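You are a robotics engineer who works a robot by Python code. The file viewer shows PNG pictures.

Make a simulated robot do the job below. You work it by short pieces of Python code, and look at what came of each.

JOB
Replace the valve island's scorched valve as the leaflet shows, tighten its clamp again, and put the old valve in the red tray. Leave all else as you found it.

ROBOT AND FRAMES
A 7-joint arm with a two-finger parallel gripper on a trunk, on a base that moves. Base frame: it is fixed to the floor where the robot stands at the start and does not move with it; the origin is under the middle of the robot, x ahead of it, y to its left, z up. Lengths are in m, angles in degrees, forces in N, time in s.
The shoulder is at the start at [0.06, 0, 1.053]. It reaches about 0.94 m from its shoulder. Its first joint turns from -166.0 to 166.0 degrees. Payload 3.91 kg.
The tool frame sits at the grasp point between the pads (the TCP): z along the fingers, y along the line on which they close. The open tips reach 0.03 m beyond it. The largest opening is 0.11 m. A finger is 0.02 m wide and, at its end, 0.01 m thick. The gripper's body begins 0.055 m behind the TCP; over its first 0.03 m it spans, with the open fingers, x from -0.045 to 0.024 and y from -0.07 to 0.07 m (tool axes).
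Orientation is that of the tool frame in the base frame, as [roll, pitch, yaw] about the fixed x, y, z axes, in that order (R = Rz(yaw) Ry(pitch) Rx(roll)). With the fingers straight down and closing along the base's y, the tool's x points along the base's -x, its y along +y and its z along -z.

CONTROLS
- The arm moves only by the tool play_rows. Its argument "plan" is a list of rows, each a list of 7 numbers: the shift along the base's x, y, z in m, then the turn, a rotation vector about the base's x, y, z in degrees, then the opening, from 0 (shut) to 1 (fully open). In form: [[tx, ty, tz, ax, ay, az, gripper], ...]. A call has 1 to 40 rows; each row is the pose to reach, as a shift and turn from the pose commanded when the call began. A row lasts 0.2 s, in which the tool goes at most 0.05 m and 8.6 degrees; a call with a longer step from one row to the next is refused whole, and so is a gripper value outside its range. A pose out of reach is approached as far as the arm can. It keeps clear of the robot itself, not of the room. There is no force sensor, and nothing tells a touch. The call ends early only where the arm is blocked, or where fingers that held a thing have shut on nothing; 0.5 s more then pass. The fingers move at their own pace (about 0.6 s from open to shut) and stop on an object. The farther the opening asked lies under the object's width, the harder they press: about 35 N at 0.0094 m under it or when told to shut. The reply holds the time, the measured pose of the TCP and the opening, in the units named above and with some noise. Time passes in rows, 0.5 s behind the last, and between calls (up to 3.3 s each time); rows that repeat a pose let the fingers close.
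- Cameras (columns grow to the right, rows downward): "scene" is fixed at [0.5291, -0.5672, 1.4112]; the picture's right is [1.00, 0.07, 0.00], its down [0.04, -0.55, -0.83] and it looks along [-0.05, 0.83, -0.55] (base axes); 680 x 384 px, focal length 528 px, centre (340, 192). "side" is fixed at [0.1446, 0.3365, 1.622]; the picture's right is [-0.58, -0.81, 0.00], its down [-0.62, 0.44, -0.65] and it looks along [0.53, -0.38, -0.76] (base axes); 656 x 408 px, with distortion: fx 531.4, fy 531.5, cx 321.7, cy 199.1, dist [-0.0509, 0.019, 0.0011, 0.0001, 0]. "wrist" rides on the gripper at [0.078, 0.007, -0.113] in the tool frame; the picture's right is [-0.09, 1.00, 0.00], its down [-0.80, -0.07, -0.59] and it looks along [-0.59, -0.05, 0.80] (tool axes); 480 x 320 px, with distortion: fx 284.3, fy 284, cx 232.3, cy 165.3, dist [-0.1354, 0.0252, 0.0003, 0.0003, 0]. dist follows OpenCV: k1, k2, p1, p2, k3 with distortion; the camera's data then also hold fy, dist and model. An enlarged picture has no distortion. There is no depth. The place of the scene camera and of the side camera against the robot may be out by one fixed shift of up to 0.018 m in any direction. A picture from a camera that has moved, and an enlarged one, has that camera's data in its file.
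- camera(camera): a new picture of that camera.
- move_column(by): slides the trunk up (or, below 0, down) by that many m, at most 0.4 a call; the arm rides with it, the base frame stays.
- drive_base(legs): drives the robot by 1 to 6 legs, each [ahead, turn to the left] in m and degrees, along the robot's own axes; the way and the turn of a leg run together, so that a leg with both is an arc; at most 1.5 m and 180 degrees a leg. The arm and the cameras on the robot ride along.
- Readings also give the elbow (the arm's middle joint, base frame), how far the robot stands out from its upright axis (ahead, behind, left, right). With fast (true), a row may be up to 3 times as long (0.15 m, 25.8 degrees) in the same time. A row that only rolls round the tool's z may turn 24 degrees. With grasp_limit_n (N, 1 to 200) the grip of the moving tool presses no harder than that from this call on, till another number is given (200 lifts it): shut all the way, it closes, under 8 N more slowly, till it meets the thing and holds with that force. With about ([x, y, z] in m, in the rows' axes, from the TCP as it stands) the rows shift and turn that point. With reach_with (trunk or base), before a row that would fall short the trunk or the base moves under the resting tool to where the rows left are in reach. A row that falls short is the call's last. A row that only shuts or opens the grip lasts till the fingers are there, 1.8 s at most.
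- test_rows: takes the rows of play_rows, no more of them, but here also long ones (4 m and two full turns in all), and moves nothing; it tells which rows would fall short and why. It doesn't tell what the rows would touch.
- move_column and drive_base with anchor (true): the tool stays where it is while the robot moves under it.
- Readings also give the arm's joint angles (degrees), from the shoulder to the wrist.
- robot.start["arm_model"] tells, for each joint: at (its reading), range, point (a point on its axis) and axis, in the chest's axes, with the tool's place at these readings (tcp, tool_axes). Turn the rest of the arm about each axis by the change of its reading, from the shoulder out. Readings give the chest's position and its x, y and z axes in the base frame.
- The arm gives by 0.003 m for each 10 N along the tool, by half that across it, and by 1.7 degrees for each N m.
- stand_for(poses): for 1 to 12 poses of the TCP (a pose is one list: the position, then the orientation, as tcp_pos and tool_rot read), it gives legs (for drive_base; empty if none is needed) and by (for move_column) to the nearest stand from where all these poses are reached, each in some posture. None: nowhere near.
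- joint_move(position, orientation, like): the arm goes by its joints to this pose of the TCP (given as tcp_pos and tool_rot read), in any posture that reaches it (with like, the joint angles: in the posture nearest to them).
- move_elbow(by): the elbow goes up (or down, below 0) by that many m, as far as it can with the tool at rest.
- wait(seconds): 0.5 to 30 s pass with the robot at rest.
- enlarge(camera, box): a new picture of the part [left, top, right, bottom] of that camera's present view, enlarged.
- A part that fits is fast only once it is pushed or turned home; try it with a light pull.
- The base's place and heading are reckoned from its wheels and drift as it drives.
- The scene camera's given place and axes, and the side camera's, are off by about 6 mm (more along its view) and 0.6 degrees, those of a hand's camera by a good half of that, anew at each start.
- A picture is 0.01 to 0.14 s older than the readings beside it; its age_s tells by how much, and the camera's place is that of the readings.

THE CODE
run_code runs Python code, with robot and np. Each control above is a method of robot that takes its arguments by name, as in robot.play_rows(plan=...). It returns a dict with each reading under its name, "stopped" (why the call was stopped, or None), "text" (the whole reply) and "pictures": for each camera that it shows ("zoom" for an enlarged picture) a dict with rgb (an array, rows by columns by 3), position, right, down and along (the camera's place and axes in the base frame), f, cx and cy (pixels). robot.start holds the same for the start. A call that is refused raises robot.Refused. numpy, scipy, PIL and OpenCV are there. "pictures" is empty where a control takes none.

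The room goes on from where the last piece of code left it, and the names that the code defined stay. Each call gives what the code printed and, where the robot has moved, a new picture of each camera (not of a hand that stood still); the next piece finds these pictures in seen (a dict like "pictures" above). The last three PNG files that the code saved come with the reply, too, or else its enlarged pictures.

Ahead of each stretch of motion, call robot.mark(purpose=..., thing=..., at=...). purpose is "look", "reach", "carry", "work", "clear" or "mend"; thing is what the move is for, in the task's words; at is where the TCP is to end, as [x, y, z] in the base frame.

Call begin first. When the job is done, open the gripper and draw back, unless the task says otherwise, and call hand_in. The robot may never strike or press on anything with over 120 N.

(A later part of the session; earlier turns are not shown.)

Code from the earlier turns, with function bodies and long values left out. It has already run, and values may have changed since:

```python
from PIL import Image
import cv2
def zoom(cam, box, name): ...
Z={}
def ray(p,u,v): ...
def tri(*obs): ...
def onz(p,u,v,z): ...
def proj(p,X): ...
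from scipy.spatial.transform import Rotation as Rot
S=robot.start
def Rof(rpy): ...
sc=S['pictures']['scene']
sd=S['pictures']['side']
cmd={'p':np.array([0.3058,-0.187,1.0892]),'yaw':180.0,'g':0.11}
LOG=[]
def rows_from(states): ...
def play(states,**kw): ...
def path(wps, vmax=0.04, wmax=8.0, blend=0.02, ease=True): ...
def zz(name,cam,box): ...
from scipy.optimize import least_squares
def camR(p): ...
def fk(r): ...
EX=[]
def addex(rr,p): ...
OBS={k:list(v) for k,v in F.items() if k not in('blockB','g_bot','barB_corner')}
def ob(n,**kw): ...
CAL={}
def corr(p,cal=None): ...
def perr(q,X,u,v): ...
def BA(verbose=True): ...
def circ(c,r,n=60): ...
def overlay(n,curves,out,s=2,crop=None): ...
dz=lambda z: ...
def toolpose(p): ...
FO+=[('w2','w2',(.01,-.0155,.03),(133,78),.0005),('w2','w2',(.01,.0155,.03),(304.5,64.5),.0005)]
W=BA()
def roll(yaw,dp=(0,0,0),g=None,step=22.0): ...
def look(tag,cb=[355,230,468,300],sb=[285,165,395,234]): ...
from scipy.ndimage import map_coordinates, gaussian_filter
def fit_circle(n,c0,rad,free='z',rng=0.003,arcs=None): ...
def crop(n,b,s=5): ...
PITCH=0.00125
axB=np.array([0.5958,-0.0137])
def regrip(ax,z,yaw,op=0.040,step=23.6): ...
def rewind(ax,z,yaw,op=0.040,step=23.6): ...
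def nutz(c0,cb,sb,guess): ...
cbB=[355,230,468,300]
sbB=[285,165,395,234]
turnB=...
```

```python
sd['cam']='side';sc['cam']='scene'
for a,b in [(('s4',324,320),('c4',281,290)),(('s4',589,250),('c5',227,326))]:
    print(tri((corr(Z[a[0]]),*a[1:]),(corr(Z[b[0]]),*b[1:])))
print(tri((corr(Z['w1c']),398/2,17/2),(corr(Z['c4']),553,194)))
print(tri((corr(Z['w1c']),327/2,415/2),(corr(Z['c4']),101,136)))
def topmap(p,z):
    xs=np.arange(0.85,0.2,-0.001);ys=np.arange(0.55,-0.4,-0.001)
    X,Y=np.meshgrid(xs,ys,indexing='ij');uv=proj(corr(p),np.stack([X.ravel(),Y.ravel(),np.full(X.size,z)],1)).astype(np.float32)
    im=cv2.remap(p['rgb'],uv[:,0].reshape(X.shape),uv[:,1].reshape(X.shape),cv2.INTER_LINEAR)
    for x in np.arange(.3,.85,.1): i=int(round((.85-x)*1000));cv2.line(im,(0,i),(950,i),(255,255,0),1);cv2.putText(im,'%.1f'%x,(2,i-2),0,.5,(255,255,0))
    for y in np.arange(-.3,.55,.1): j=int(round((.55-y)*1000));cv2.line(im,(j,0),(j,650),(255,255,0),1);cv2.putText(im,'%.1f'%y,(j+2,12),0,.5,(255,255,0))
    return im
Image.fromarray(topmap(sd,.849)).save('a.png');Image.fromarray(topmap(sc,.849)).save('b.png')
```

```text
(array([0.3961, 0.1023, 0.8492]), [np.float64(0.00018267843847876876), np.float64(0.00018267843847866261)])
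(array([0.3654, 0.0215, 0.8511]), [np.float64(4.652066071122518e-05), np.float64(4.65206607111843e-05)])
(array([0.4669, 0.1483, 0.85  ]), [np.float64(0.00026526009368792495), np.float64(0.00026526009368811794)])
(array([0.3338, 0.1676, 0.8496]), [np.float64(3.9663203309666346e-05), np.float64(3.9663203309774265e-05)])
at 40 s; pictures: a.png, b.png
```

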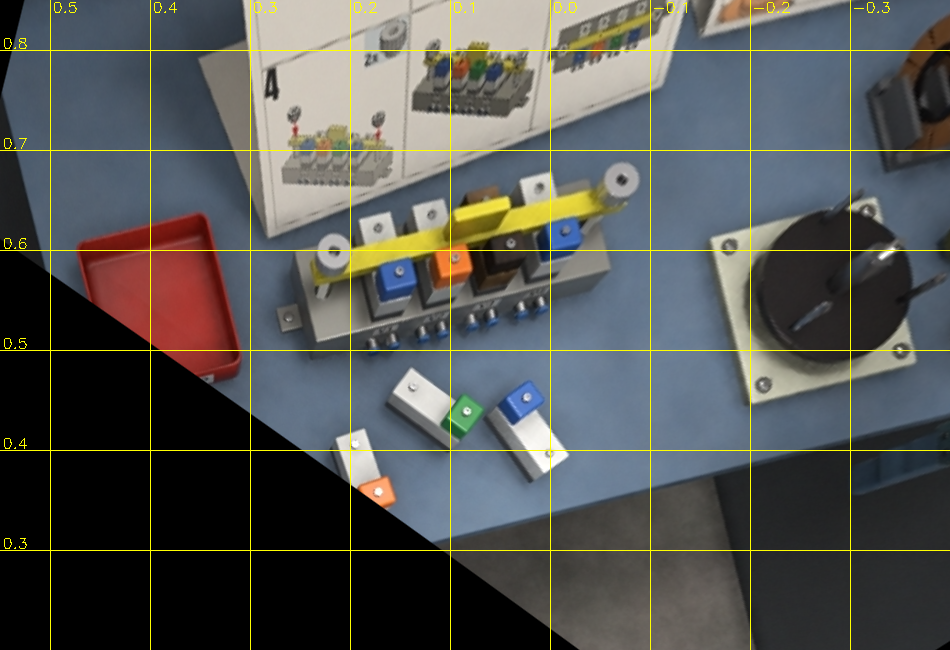

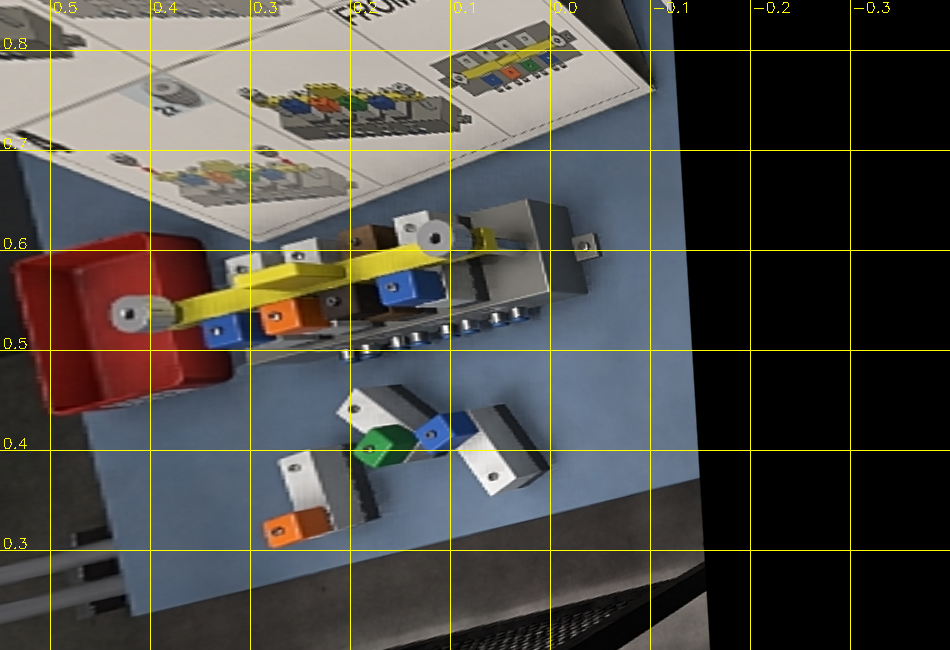

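```python
parkB=np.array([0.47,-0.04,0.8846])
robot.mark(purpose='carry',thing='clamp nut at the V4 end',at=parkB.tolist())
p0=cmd['p'].copy()
st=[(p0+dz(.004),340,0),(p0+dz(.012),340,0),(p0+dz(.024),340,0)]
def cont(st,wps,**kw):
    save=dict(cmd);cmd.update(p=np.array(st[-1][0]),yaw=st[-1][1],g=st[-1][2])
    try: return st+path(wps,**kw)
    finally: cmd.update(save)
st=cont(st,[([0.56,-0.035,1.003],330,0),([0.48,-0.04,0.97],305,0),(parkB+dz(.015),285,0)],vmax=0.03)
st+=[(parkB+dz(.006),285,0),(parkB+dz(.001),285,0),(parkB,285,0)]
r=play(st)
look('_6',[225,270,338,334],[365,235,475,304]);addex(r,Z['w_6'])
```

```text
cmd [ 0.47   -0.04    0.8846] 285.0 | got [0.4708, -0.0386, 0.8857] [-180.0, 0.1, -74.8] open 0.0286 q [46.7, 37.7, 50.6, 123.4, -46.7, 40.6, -69.1] t 43.0 stop None
campose [ 0.4723 -0.0399  0.8847] [179.9524  -0.0549 -74.8881] minus cmd [2.2604 0.0986 0.1196]
at 43 s; pictures: scene, wrist, side, w_6.png, c_6.png, s_6.png
```

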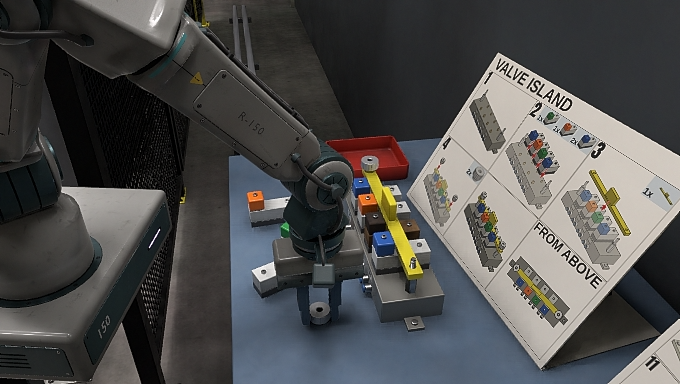

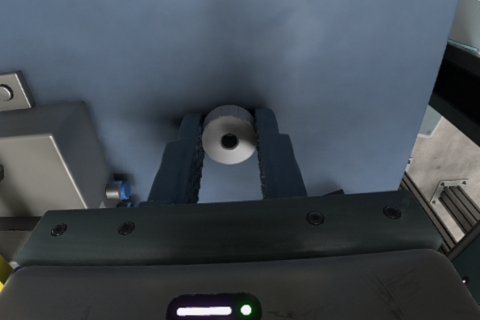

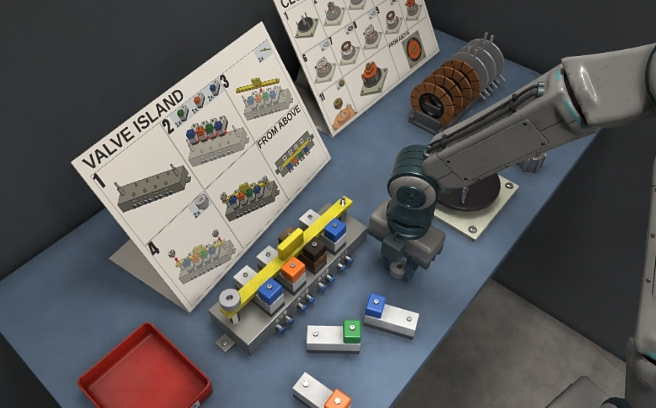

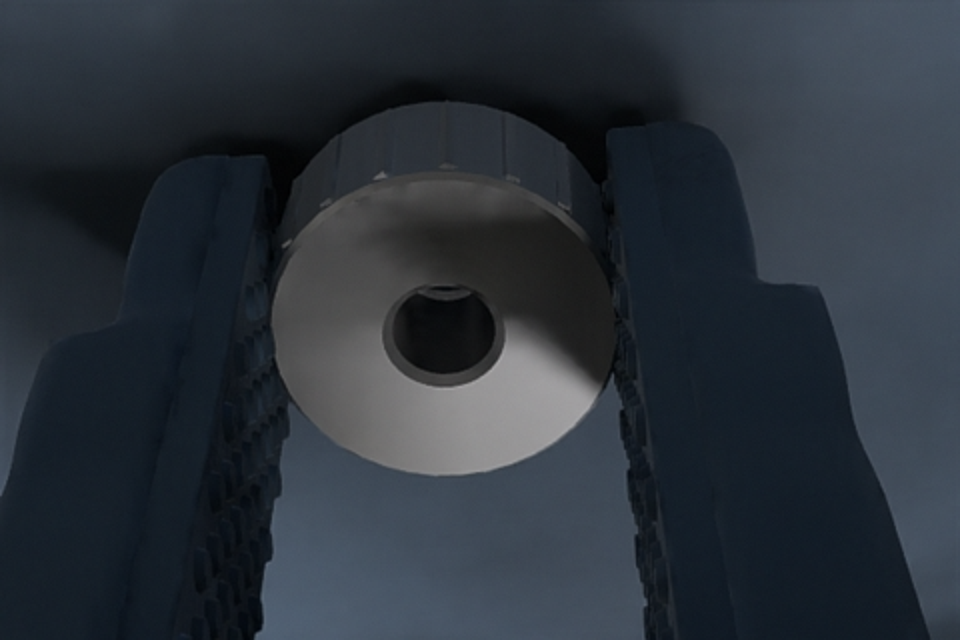

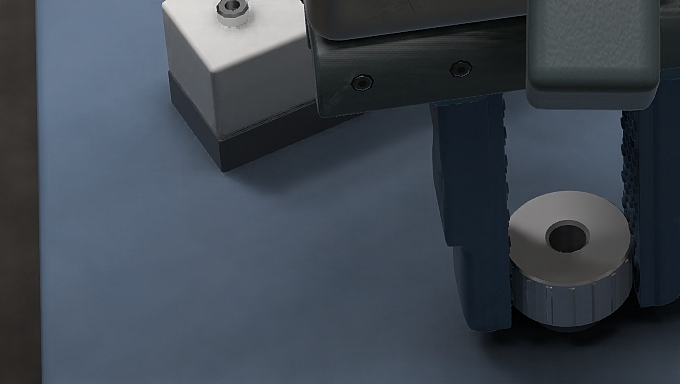

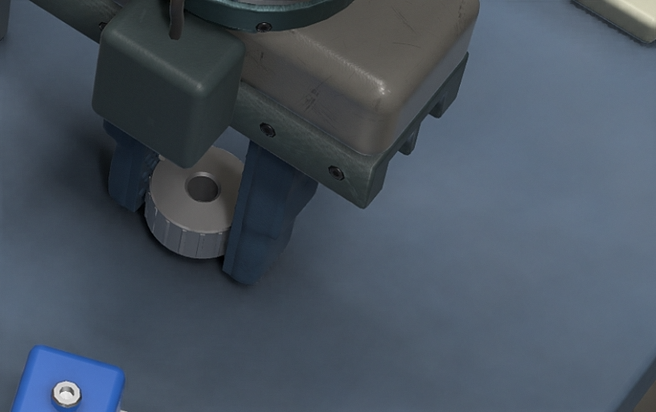

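```python
robot.mark(purpose='clear',thing='clamp nut at the V4 end',at=(parkB+dz(.06)).tolist())
axA=np.array([0.5345,0.2335])
st=[(parkB,285,0.046)]
st=cont(st,[(parkB+dz(.04),275,0.046)],vmax=0.03,ease=False)
st2=cont(st,[([0.475,-0.03,1.0],235,0.046),([0.50,0.05,1.03],175,0.046),(np.r_[axA,1.02],62,0.046)],vmax=0.04,wmax=8.4)
print(len(st2),robot.test_rows(plan=rows_from(st2))['text'])
r=play(st)
robot.mark(purpose='reach',thing='clamp nut at the V1 end',at=[*axA.tolist(),0.9685])
r=play(st2[len(st):])
cbA=[315,130,428,194];sbA=[175,260,285,329]
zz('w7b','wrist',[290,10,470,130]);zz('w7c','wrist',[300,110,480,230])
zz('w7a','wrist',[140,30,305,140]);addex(r,Z['w7a'])
t,R=toolpose(Z['w7a']);print((t-cmd['p'])*1000)
```

```text
30 every row is in reach
cmd [ 0.47   -0.04    0.9246] 275.0 | got [0.4694, -0.0397, 0.9242] [-179.8, -0.1, -85.0] open 0.0456 q [49.2, 32.4, 53.5, 122.5, -38.7, 43.7, -65.4] t 44.4 stop None
cmd [0.5345 0.2335 1.02  ] 62.0 | got [0.5345, 0.2335, 1.0212] [-179.9, 0.2, 62.0] open 0.0456 q [-13.1, 28.4, 17.8, 93.2, -9.7, 60.1, 151.8] t 51.0 stop None
[1.9827 0.0596 0.5493]
at 51 s; pictures: scene, wrist, side, w7b.png, w7c.png, w7a.png
```

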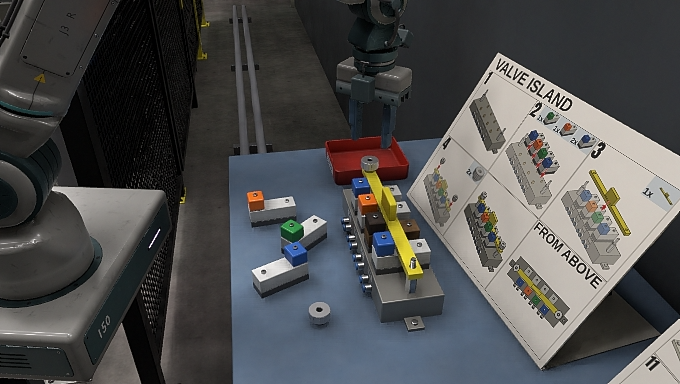

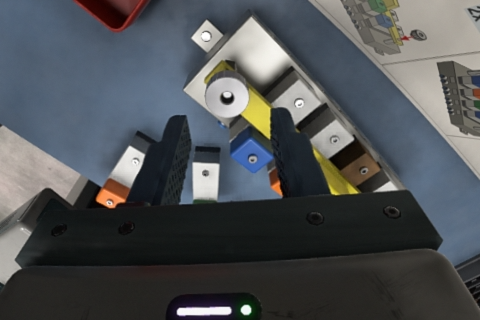

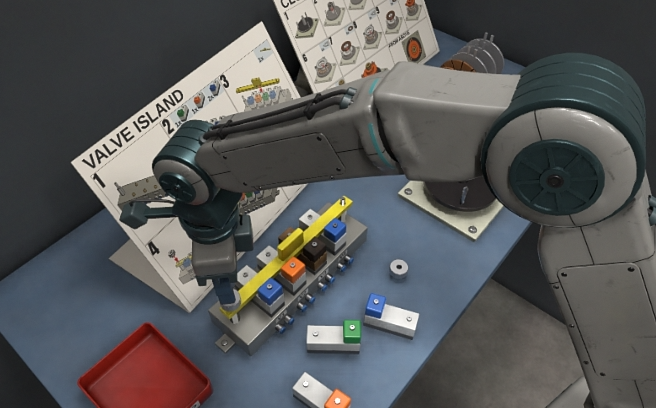

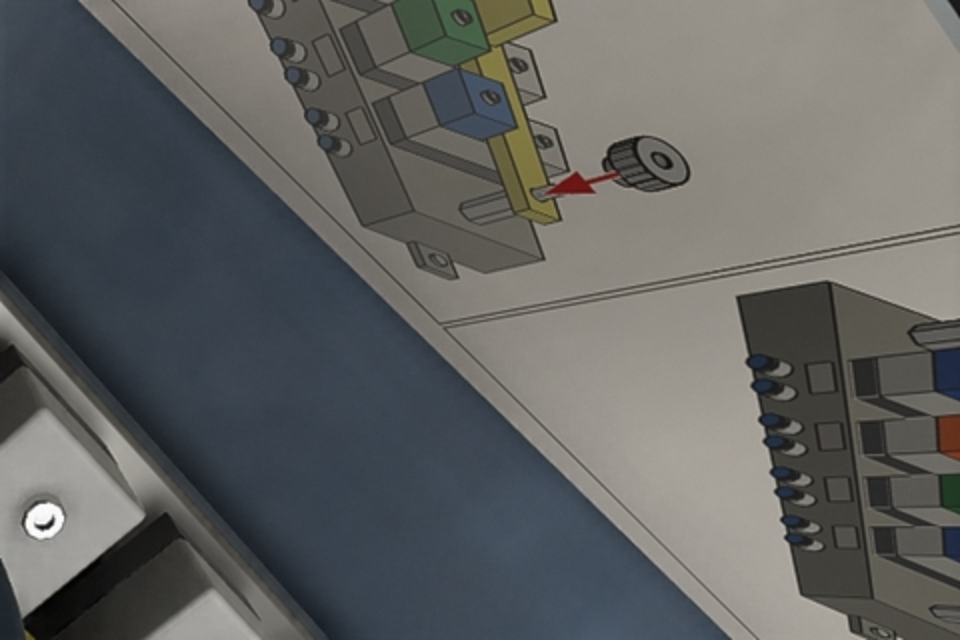

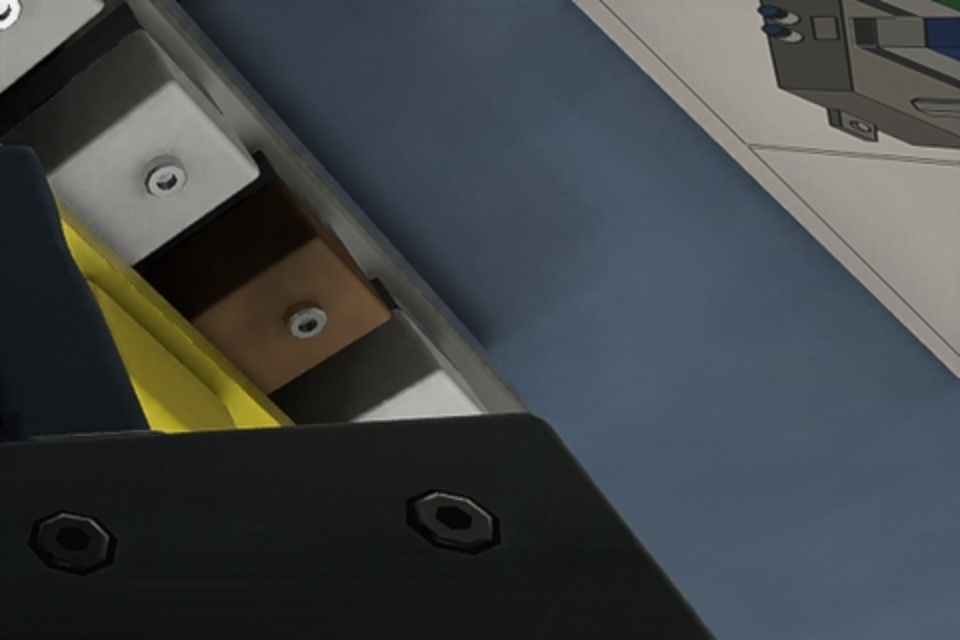

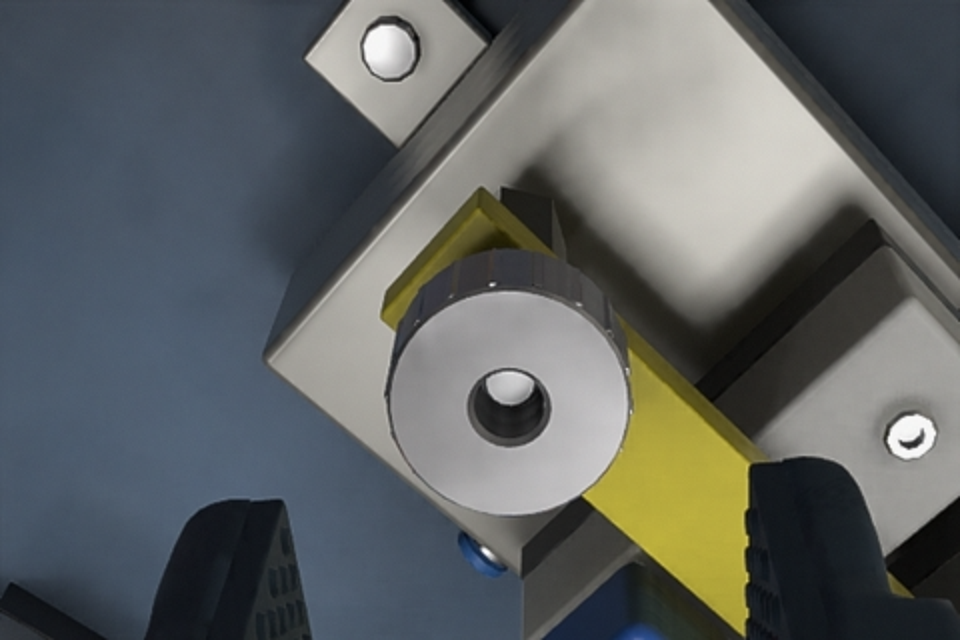

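```python
for c,r in LOG: 
    pf,rf=fk(r);print(c['p'],c['yaw'],(np.array(r['tcp_pos'])-c['p'])*1000,(pf-c['p'])*1000,r['tool_rot'],rf)
zz('w7d','wrist',[110,110,275,220])
zz('c7','scene',[300,250,435,326]);zz('s7','side',[305,190,450,281])
```

```text
[ 0.5937 -0.0141  1.02  ] 25.0 [0.3054 0.3024 0.4   ] [-0.492   0.3203  0.4569] [179.8, -0.3, 25.0] [179.8837  -0.2685  25.0352]
[ 0.5958 -0.0141  0.9685] 10.0 [-0.5  0.8  0. ] [-1.1226  0.7935 -0.6398] [-180.0, 0.3, 10.1] [-179.8695    0.2677   10.1348]
[ 0.5958 -0.0137  0.9705] 340.0 [-0.6  0.1  0. ] [-0.8246  0.3858 -1.2798] [179.9, 0.0, -19.9] [-179.9629   -0.097   -19.8066]
[ 0.5958 -0.0137  0.9696] 10.0 [0.8    0.1    0.4542] [ 0.1047  0.2388 -0.6688] [-179.8, 0.0, 9.7] [-179.7826    0.0437    9.7491]
[ 0.5958 -0.0137  0.9728] 340.0 [ 1.     -0.6    -1.0917] [ 0.1721 -0.0055 -1.7021] [-180.0, -0.1, -20.0] [179.9779  -0.1662 -19.9581]
[ 0.5958 -0.0137  0.9708] 10.0 [-0.1     1.5     0.2083] [-0.2813  0.9021  0.1572] [180.0, 0.1, 10.0] [-179.9977    0.0855   10.146 ]
[ 0.5958 -0.0137  0.9739] 340.0 [-0.7    -0.1    -1.2375] [-0.6535 -0.3225 -1.8001] [180.0, 0.1, -19.9] [179.9396   0.0358 -19.8998]
[ 0.5958 -0.0137  0.9719] 10.0 [-0.5     0.      0.4625] [-0.2448 -0.0809  0.3364] [179.8, 0.1, 10.2] [179.8668   0.0415  10.0938]
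[ 0.5958 -0.0137  0.9751] 340.0 [ 0.     -0.4    -1.5833] [-0.295  -0.3051 -1.4937] [179.8, 0.0, -19.8] [179.7661  -0.0635 -19.8684]
[ 0.5958 -0.0137  0.9731] 10.0 [-0.2    -0.4     0.6167] [-0.6697  0.1827  0.1622] [-179.8, -0.2, 9.8] [-179.8767   -0.0536    9.8151]
[ 0.5958 -0.0137  0.9762] 340.0 [ 0.1    -0.6    -0.0292] [-0.3372 -0.3413 -0.8066] [179.9, 0.0, -19.9] [179.8892  -0.0058 -19.7239]
[ 0.47   -0.04    0.8846] 285.0 [0.8 1.4 1.1] [-0.2634  0.0675  0.2324] [-180.0, 0.1, -74.8] [179.995   -0.0657 -74.8275]
[ 0.47   -0.04    0.9246] 275.0 [-0.6  0.3 -0.4] [-0.3895  0.1264 -0.5099] [-179.8, -0.1, -85.0] [-179.9153   -0.0807  -85.0002]
[0.5345 0.2335 1.02  ] 62.0 [0.  0.  1.2] [-0.1352 -1.0584  1.46  ] [-179.9, 0.2, 62.0] [-179.9298    0.1698   61.9651]
at 51 s; pictures: w7d.png, c7.png, s7.png
```

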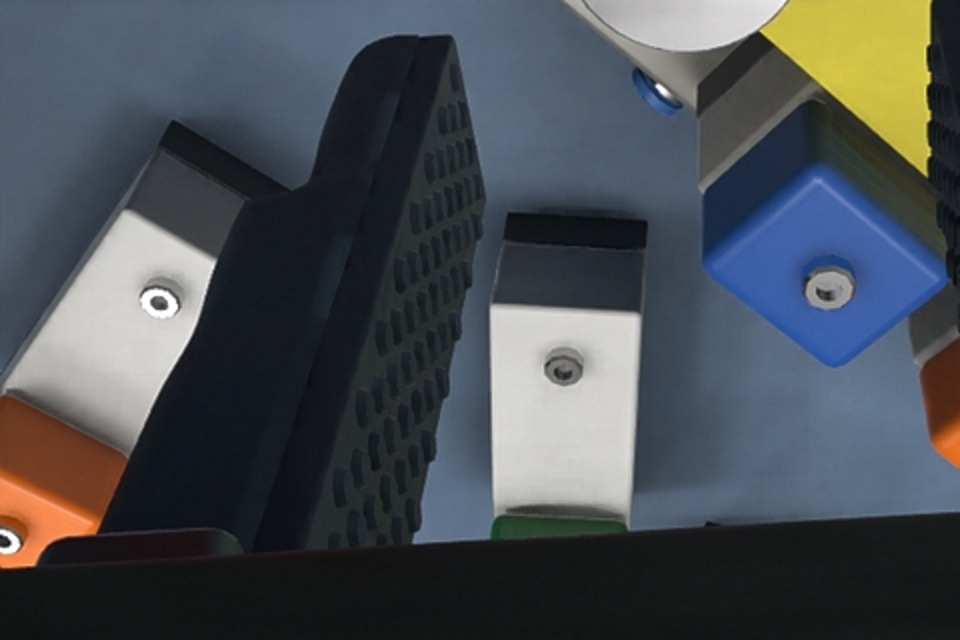

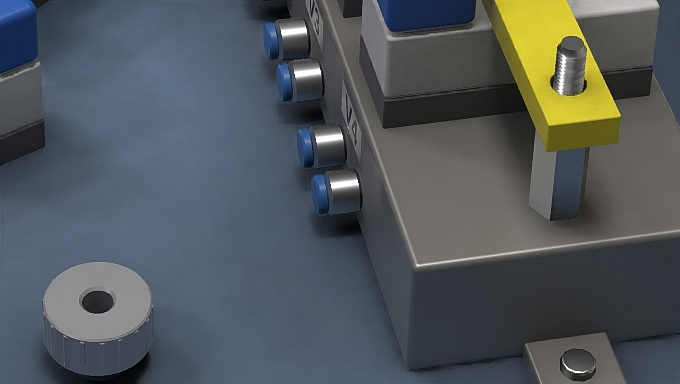

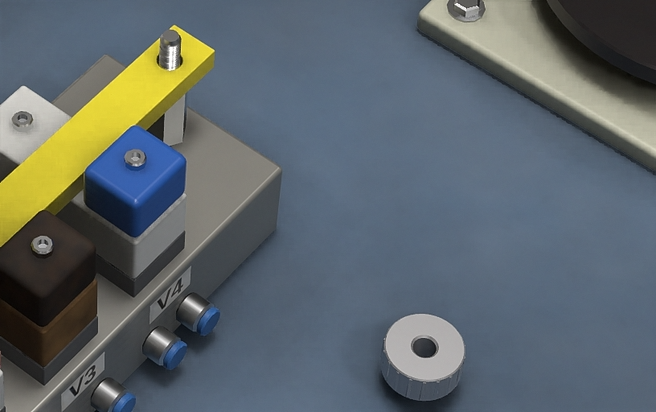

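```python
def stop_of(n):
    p=Z[n]
    if 'stop' in p: return p['stop']
    if 'cmd' not in p: return -1
    for i in range(len(LOG)-1,-1,-1):
        if np.allclose(LOG[i][0]['p'],p['cmd'][0]) and abs(LOG[i][0]['yaw']-p['cmd'][1])<1e-6:
            p['stop']=i;return i
_zz=zz
def zz(name,cam,box):
    p=_zz(name,cam,box);p['stop']=len(LOG)-1;return p
for n in Z: stop_of(n)
E_R=Rot.from_rotvec(np.mean(EX,0)[3:]).as_matrix();E_t=np.array([0.078,0.007,-0.113]);CAMOFF=np.array([0.0016,0.0002,-0.0002])
def stop_pose(i):
    r=S if i<0 else LOG[i][1]
    pf,rf=fk(r);ps=[np.array(r['tcp_pos']),pf+[0.0003,0,0.0003]];Rs=[Rof(r['tool_rot']),Rof(rf)]
    for n,p in Z.items():
        if p['cam']=='wrist' and stop_of(n)==i:
            R=Rot.from_matrix(camR(p)).as_matrix()@E_R.T;ps.append(p['position']-R@E_t-CAMOFF);Rs.append(R);break
    return np.mean(ps,0),Rot.from_matrix(np.array(Rs)).mean().as_matrix()
SP={};DS={}
def spose(i,ds=None):
    ds=DS if ds is None else ds
    if i not in SP: SP[i]=stop_pose(i)
    t,R=SP[i];d=ds.get(i,np.zeros(6))
    return t+d[:3],Rot.from_rotvec(d[3:]).as_matrix()@R
def corr(p,cal=None,ds=None):
    cal=cal or CAL;c=cal[p['cam']];q=dict(p)
    if p['cam']=='wrist':
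        t,R=spose(p.get('stop',-1),ds);pos=t+R@E_t;Rc=R@E_R
    else: pos=p['position']+cal['shift'];Rc=Rot.from_matrix(camR(p)).as_matrix()
    q['position']=pos+Rc@c[:3];q['right'],q['down'],q['along']=(Rc@Rot.from_rotvec(c[3:]).as_matrix()).T
    return q
GRP=[['v1c','v2c','v3c','v4c'],['v1b','v2b','v3b','v4b'],['nutA','nutB'],['gc','bc'],['gb','bb']]
CEN=[]  # (point, stop): centred between the shut fingers
def BA(verbose=True):
    keys=list(OBS);names=set(n for k in keys for n,_,_ in OBS[k])|set(f[0] for f in FO)
    stops=sorted(set(stop_of(n) for n in names if Z[n]['cam']=='wrist'));ns=len(stops)*6
    def unpack(x): return {'scene':x[0:6],'side':x[6:12],'wrist':x[12:18],'shift':x[18:21],'tip':x[21:23]},dict(zip(stops,x[23:23+ns].reshape(-1,6))),dict(zip(keys,x[23+ns:].reshape(-1,3)))
    def res(x,show=False):
        cal,ds,pts=unpack(x);Q={n:corr(Z[n],cal,ds) for n in names};out=[]
        for k in keys:
            for n,u,v in OBS[k]:
                e=perr(Q[n],pts[k],u,v);out+=list(e/(0.0002 if n!='w0' else 0.0005))
                if show and np.linalg.norm(e)>0.0004: print('  res',k,n,e*1000)
        for n,w,loc,uv,s in FO:
            t,R=spose(stop_of(w),ds);loc=np.array(loc)+[np.sign(loc[0])*cal['tip'][0],0,cal['tip'][1]]
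            e=perr(Q[n],R@loc+t,*uv);out+=list(e/s)
            if show and np.linalg.norm(e)>s: print('  fres',n,loc,e*1000)
        for k,i in CEN:
            t,R=spose(i,ds);out.append((R.T@(pts[k]-t))[1]/0.00015)
        for c in['scene','side']: out+=list(cal[c][:3]/[.004,.004,.008])+list(cal[c][3:]/np.radians(.5))
        out+=list(cal['wrist'][:3]/[.0025,.0025,.004])+list(cal['wrist'][3:]/np.radians(.3))+list(cal['shift']/.012)+list(cal['tip']/.0007)
        for i in stops: out+=list(ds[i][:3]/.0004)+list(ds[i][3:]/np.radians(.08))
        for grp in GRP:
            zs=np.array([pts[k][2] for k in grp]);out+=list((zs-zs.mean())/.0002)
        return np.array(out)
    x0=np.r_[CAL['scene'],CAL['side'],CAL['wrist'],CAL['shift'],CAL['tip'],np.zeros(ns),np.concatenate([tri(*[(corr(Z[n]),u,v) for n,u,v in OBS[k]])[0] for k in keys])]
    s=least_squares(res,x0,x_scale=0.001,max_nfev=6)
    cal,ds,pts=unpack(s.x);CAL.update(cal);DS.update(ds);res(s.x,verbose)
    sd_=np.sqrt(np.diag(np.linalg.inv(s.jac.T@s.jac)))[23+ns:].reshape(-1,3)
    print('cost',s.cost,len(s.fun)-len(x0))
    for c in cal: print(c,cal[c])
    for i in ds: print('stop',i,ds[i][:3]*1000,np.degrees(ds[i][3:]))
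    for k,e in zip(keys,sd_): print(k,pts[k],np.round(e*1000,2))
    return pts
ob('w7a',nutA=(510,406),v1b=(911,436));ob('w7c',v2b=(166,181),v3b=(308,323));ob('w7d',v1c=(829,288),gb=(563,371))
ob('c7',studB=(572.5,43),parkB=(98,299));ob('s7',studB=(170.5,36.5),parkB=(425,346))
ob('w_6',heldB=(443.5,334.5));ob('c_6',heldB=(568,236.5));ob('s_6',heldB=(203.5,186))
CEN+=[('heldB',stop_of('w_6')),('nutB',stop_of('w2'))]
W=BA()
```

```text
res v2c w0 [0.6532 0.1233]
  res v1b w0 [-0.4749 -0.1087]
  res gc w0 [0.3478 0.4029]
  fres f0s [ 0.0095 -0.0558  0.03  ] [-0.9175 -0.0252]
  fres f0w [-0.0095  0.0558  0.03  ] [-0.2872  0.7505]
  fres f1s [-0.0095  0.0261  0.03  ] [-0.5167 -0.234 ]
cost 22.324297884720526 113
scene [-0.0003  0.0009 -0.0026  0.0066  0.0072  0.001 ]
side [-0.0019  0.0011 -0.0027  0.0027 -0.0036 -0.0011]
wrist [ 0.0012 -0.0003 -0.0017 -0.0056  0.0033 -0.0045]
shift [-0.0015  0.0117 -0.0056]
tip [-0.0005  0.    ]
stop -1 [-0.0928  0.0679  0.4172] [ 0.0621 -0.0352 -0.0374]
stop 0 [-0.0379  0.7508 -0.2171] [ 0.0763  0.0329 -0.0201]
stop 1 [ 0.1327 -0.0326  0.104 ] [0.015  0.0025 0.0244]
stop 11 [-0.1035 -0.2889 -0.1722] [-0.0026  0.0009 -0.    ]
stop 13 [ 0.1031 -0.5102 -0.1257] [ 0.0103 -0.0185  0.045 ]
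nutA [0.534  0.235  0.9554] [0.39 0.4  0.79]
nutB [ 0.5953 -0.0131  0.9555] [0.27 0.25 0.78]
v1c [0.5207 0.1772 0.9488] [0.34 0.36 0.78]
v2c [0.5325 0.1287 0.9488] [0.3  0.32 0.78]
v3c [0.5445 0.0804 0.9488] [0.27 0.29 0.78]
v4c [0.5565 0.0318 0.9487] [0.26 0.27 0.78]
v1b [0.5728 0.1903 0.9268] [0.36 0.37 0.79]
v2b [0.5847 0.1418 0.9269] [0.32 0.34 0.79]
v3b [0.597  0.0934 0.9269] [0.29 0.31 0.78]
v4b [0.6087 0.0448 0.927 ] [0.28 0.29 0.79]
gc [0.414  0.1046 0.9086] [0.32 0.35 0.81]
gb [0.4464 0.1479 0.8867] [0.34 0.36 0.81]
bc [0.4271 0.0489 0.9088] [0.3  0.33 0.81]
bb [0.3833 0.017  0.8866] [0.32 0.35 0.82]
studB [ 0.5953 -0.013   0.9473] [0.3  0.31 0.8 ]
parkB [ 0.4703 -0.0395  0.8718] [0.3  0.33 0.84]
heldB [ 0.4705 -0.04    0.8722] [0.27 0.31 0.83]
at 51 s; pictures: none, as the robot has not moved
```

```python
axA=np.array([0.5340,0.2350]);axB=np.array([0.5954,-0.0132])
gA=np.r_[axA,0.9685]
robot.mark(purpose='reach',thing='clamp nut at the V1 end',at=gA.tolist())
r=play(path([(gA,50,0.046)],vmax=0.02)+[(gA,50,0.0)])
zz('w8','wrist',[160,90,310,190]);zz('w8b','wrist',[270,80,450,200])
print(robot.test_rows(plan=rows_from(roll(380,(0,0,0.0015),step=23.6)))['text'])
if not r['stopped'] and 0.027<r['opening']<0.03:
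    robot.mark(purpose='work',thing='clamp nut at the V1 end',at=(gA+dz(.007)).tolist())
    r=play(roll(380,(0,0,0.0015),step=23.6));turnA=330
    print(nutz(W['nutA'],cbA,sbA,0.001))
    zz('w9','wrist',[160,90,310,190])
```

```text
cmd [0.534  0.235  0.9685] 50.0 | got [0.5344, 0.2358, 0.9702] [180.0, 0.2, 49.8] open 0.0285 q [-16.5, 31.9, 13.5, 96.5, -9.1, 52.9, 163.7] t 53.6 stop None
every row is in reach
cmd [0.534 0.235 0.97 ] 380.0 | got [0.5337, 0.2355, 0.9702] [180.0, 0.0, 20.2] open 0.0285 q [20.3, 61.8, 80.6, 96.5, -62.4, 78.6, -129.2] t 57.0 stop None
[np.float64(0.0010499999999999954), np.float64(0.0012999999999999678)]
at 57 s; pictures: scene, wrist, side, ct.png, st.png, w9.png
```

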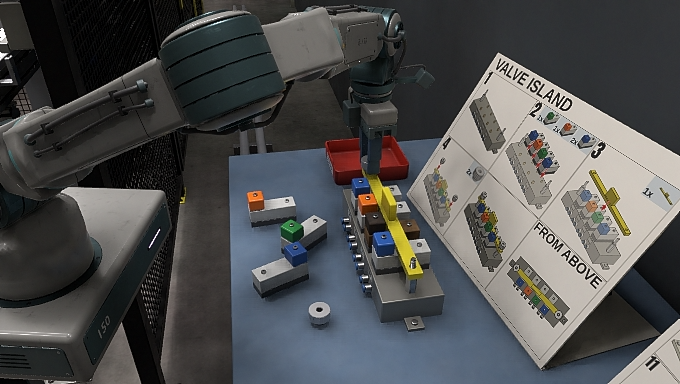

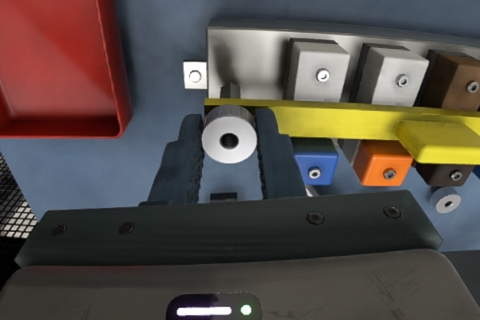

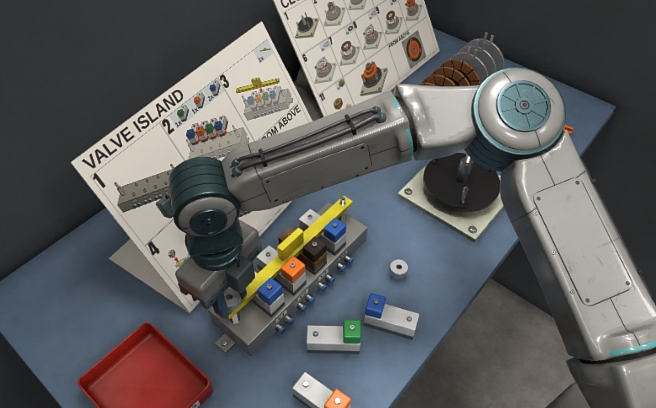

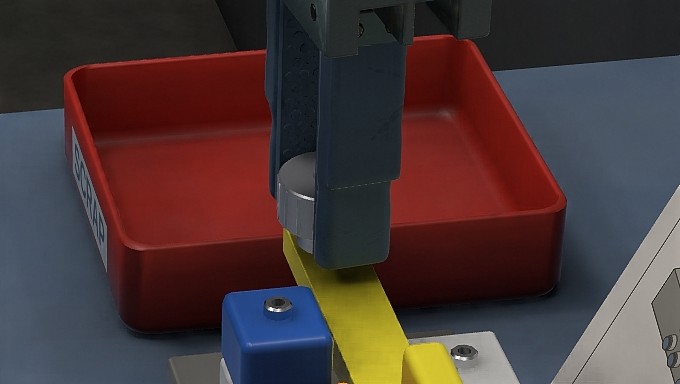

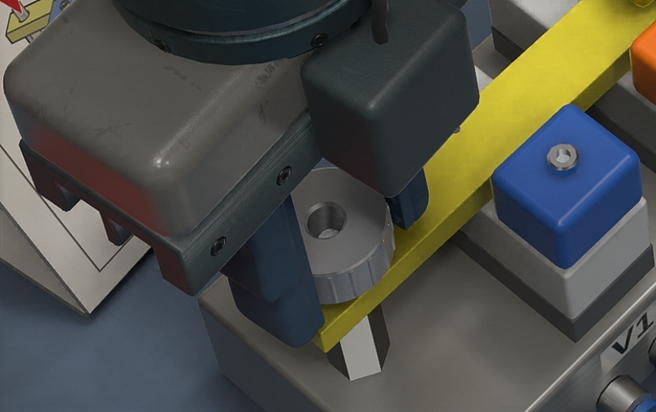

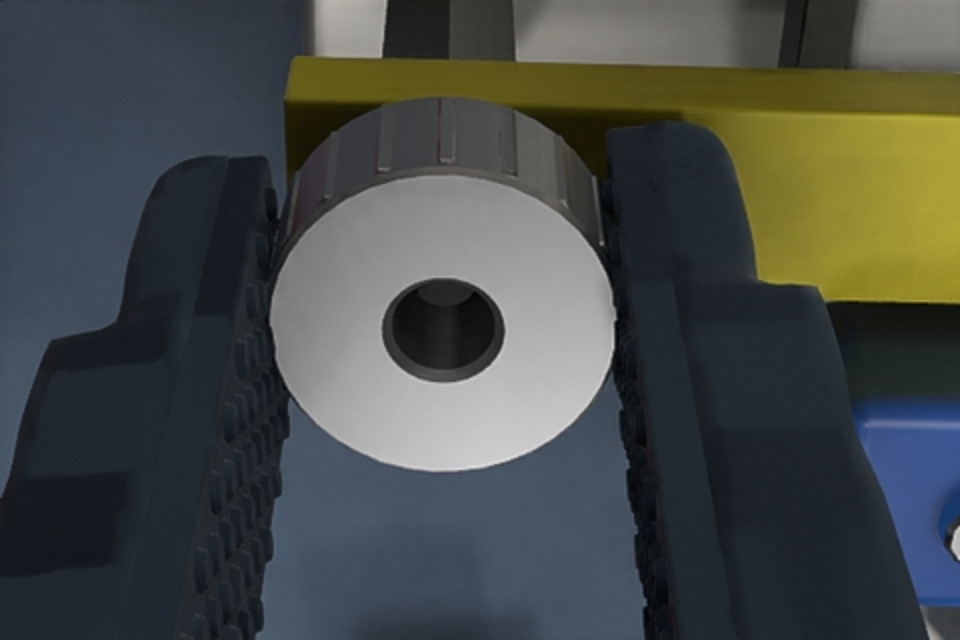

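```python
zz('w9b','wrist',[290,55,480,182]);zz('w9c','wrist',[340,140,480,233])
ok=True
for i in range(3):
    r=play(rewind(axA,0.9683+PITCH*turnA/360,50))
    if r['stopped']: ok=False;break
    r=play(roll(355,(0,0,PITCH*305/360+0.0003),step=23.6));turnA+=305
    ex=PITCH*turnA/360;h=nutz(W['nutA'],cbA,sbA,ex-.001);print(turnA,'rise',h,'expected',ex)
    if r['stopped']: ok=False;break
if ok:
    r=play(rewind(axA,0.9683+PITCH*turnA/360,50))
    r=play(roll(285,(0,0,PITCH*235/360+0.0025),step=23.6));turnA+=235
    ex=PITCH*turnA/360;h=nutz(W['nutA'],cbA,sbA,ex);print(turnA,'rise',h,'expected',ex)
look('_10',cbA,sbA)
```

```text
cmd [0.534  0.235  0.9694] 50.0 | got [0.5333, 0.2343, 0.9693] [-180.0, 0.0, 50.0] open 0.0285 q [-15.7, 31.9, 14.5, 96.5, -9.4, 52.7, 163.6] t 61.2 stop None
cmd [0.534  0.235  0.9708] 355.0 | got [0.5347, 0.2352, 0.97] [179.8, -0.1, -5.1] open 0.0285 q [19.8, 59.3, 78.0, 96.6, -60.2, 76.3, -104.9] t 64.3 stop None
635 rise [np.float64(0.0022548611111110617), np.float64(0.002404861111111045)] expected 0.0022048611111111114
cmd [0.534  0.235  0.9705] 50.0 | got [0.5347, 0.2349, 0.9701] [-179.6, -0.1, 49.8] open 0.0285 q [-15.5, 31.8, 14.7, 96.5, -9.3, 52.9, 163.9] t 68.7 stop None
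cmd [0.534  0.235  0.9719] 355.0 | got [0.5332, 0.2363, 0.9705] [180.0, -0.2, -5.0] open 0.0285 q [19.9, 59.6, 78.4, 96.6, -60.5, 76.7, -104.9] t 71.9 stop None
940 rise [np.float64(0.003263888888888844), np.float64(0.003563888888888811)] expected 0.003263888888888889
cmd [0.534  0.235  0.9716] 50.0 | got [0.5348, 0.2356, 0.9727] [-179.9, 0.3, 49.9] open 0.0285 q [-15.7, 31.7, 14.5, 96.3, -9.5, 53.4, 164.0] t 75.9 stop None
cmd [0.534  0.235  0.9729] 355.0 | got [0.5334, 0.2348, 0.9737] [-179.9, -0.1, -4.9] open 0.0285 q [20.0, 59.6, 78.6, 96.5, -60.3, 76.8, -105.1] t 78.9 stop None
1245 rise [np.float64(0.004272916666666626), np.float64(0.004622916666666588)] expected 0.004322916666666667
cmd [0.534  0.235  0.9726] 50.0 | got [0.5346, 0.2351, 0.9745] [180.0, 0.3, 49.6] open 0.029 q [-15.9, 31.7, 14.4, 96.0, -9.5, 53.7, 164.2] t 82.9 stop None
cmd [0.534  0.235  0.9759] 285.0 | got [0.5351, 0.2357, 0.9768] [-179.9, -0.1, -75.1] open 0.029 q [16.5, 50.2, 67.6, 96.1, -49.7, 69.0, -41.3] t 85.5 stop None
1480 rise [np.float64(0.007888888888888945), np.float64(0.008638888888888974)] expected 0.005138888888888889
campose [0.5343 0.2354 0.9766] [179.9264  -0.0412 -75.0244] minus cmd [0.2872 0.4436 0.6961]
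at 86 s; pictures: scene, wrist, side, w_10.png, c_10.png, s_10.png
```

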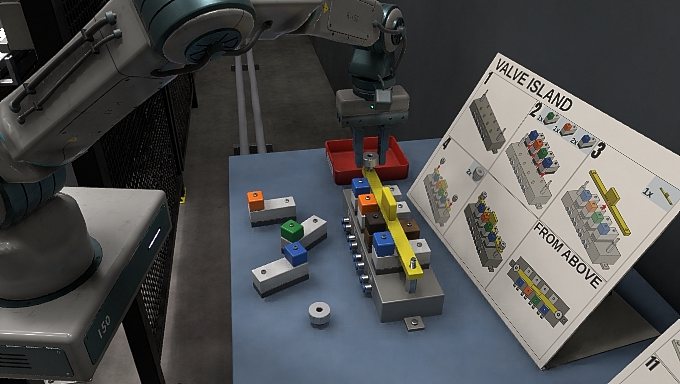

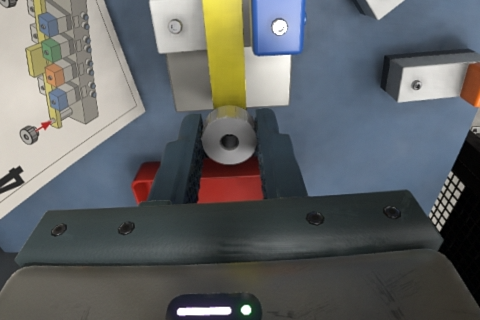

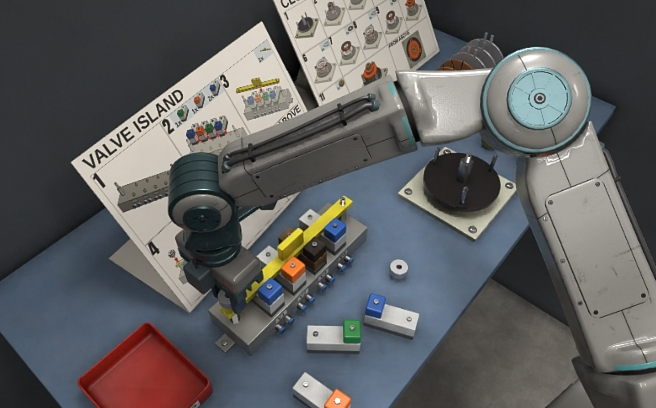

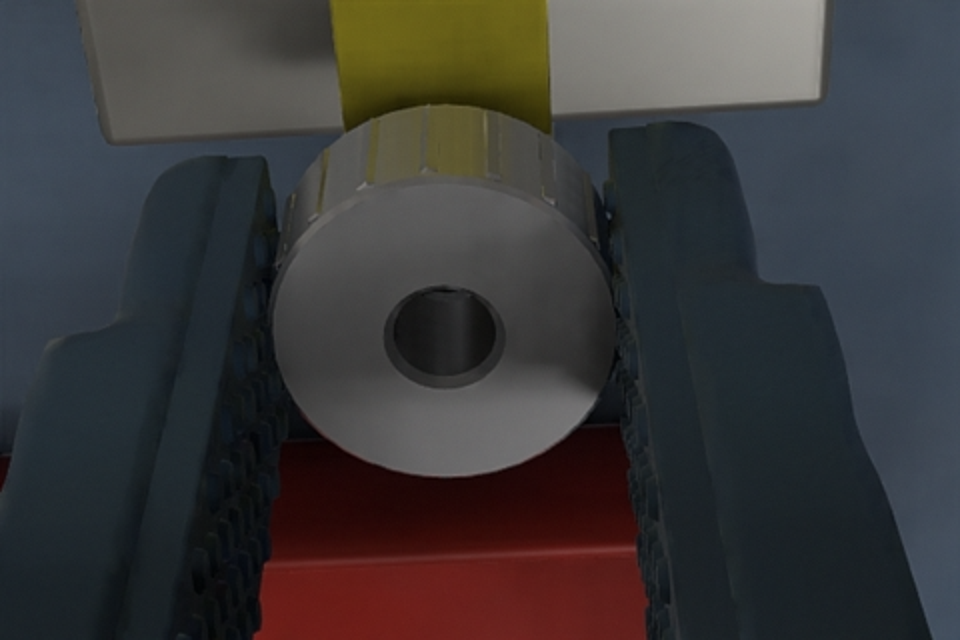

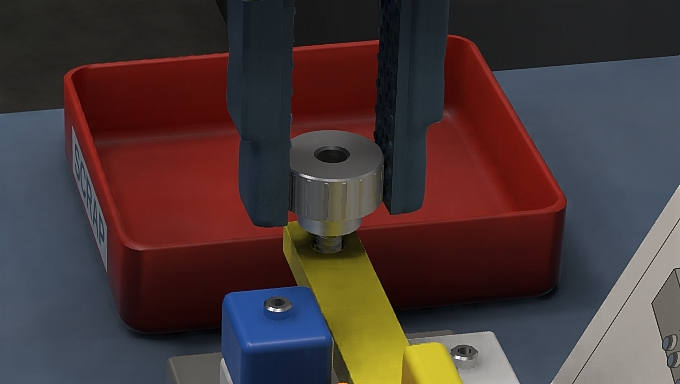

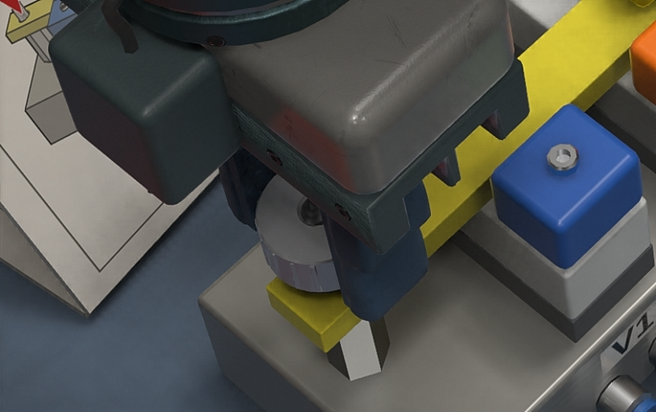

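```python
zz('w10b','wrist',[150,0,315,110])
parkA=np.array([0.42,0.28,0.8850])
robot.mark(purpose='carry',thing='clamp nut at the V1 end',at=parkA.tolist())
p0=cmd['p'].copy()
st=[(p0+dz(.004),285,0),(p0+dz(.012),285,0),(p0+dz(.024),285,0)]
st=cont(st,[([0.50,0.25,1.003],285,0),([0.43,0.277,0.97],285,0),(parkA+dz(.015),285,0)],vmax=0.03)
st+=[(parkA+dz(.006),285,0),(parkA+dz(.001),285,0),(parkA,285,0)]
r=play(st)
look('_11',[235,170,348,234],[225,339,335,408])
for n in['w9b','w9c','w10b']:
    Image.fromarray(Z[n]['rgb']).resize((960,640),Image.BICUBIC).save(n+'.png')
```

```text
cmd [0.42  0.28  0.885] 285.0 | got [0.4204, 0.2802, 0.8853] [-179.9, 0.0, -75.2] open 0.029 q [7.5, 49.5, 61.1, 114.8, -56.9, 52.8, -19.8] t 88.7 stop None
campose [0.422  0.2808 0.8856] [-179.9488   -0.025   -75.0889] minus cmd [2.0037 0.7531 0.5723]
at 89 s; pictures: scene, wrist, side, w9b.png, w9c.png, w10b.png
```

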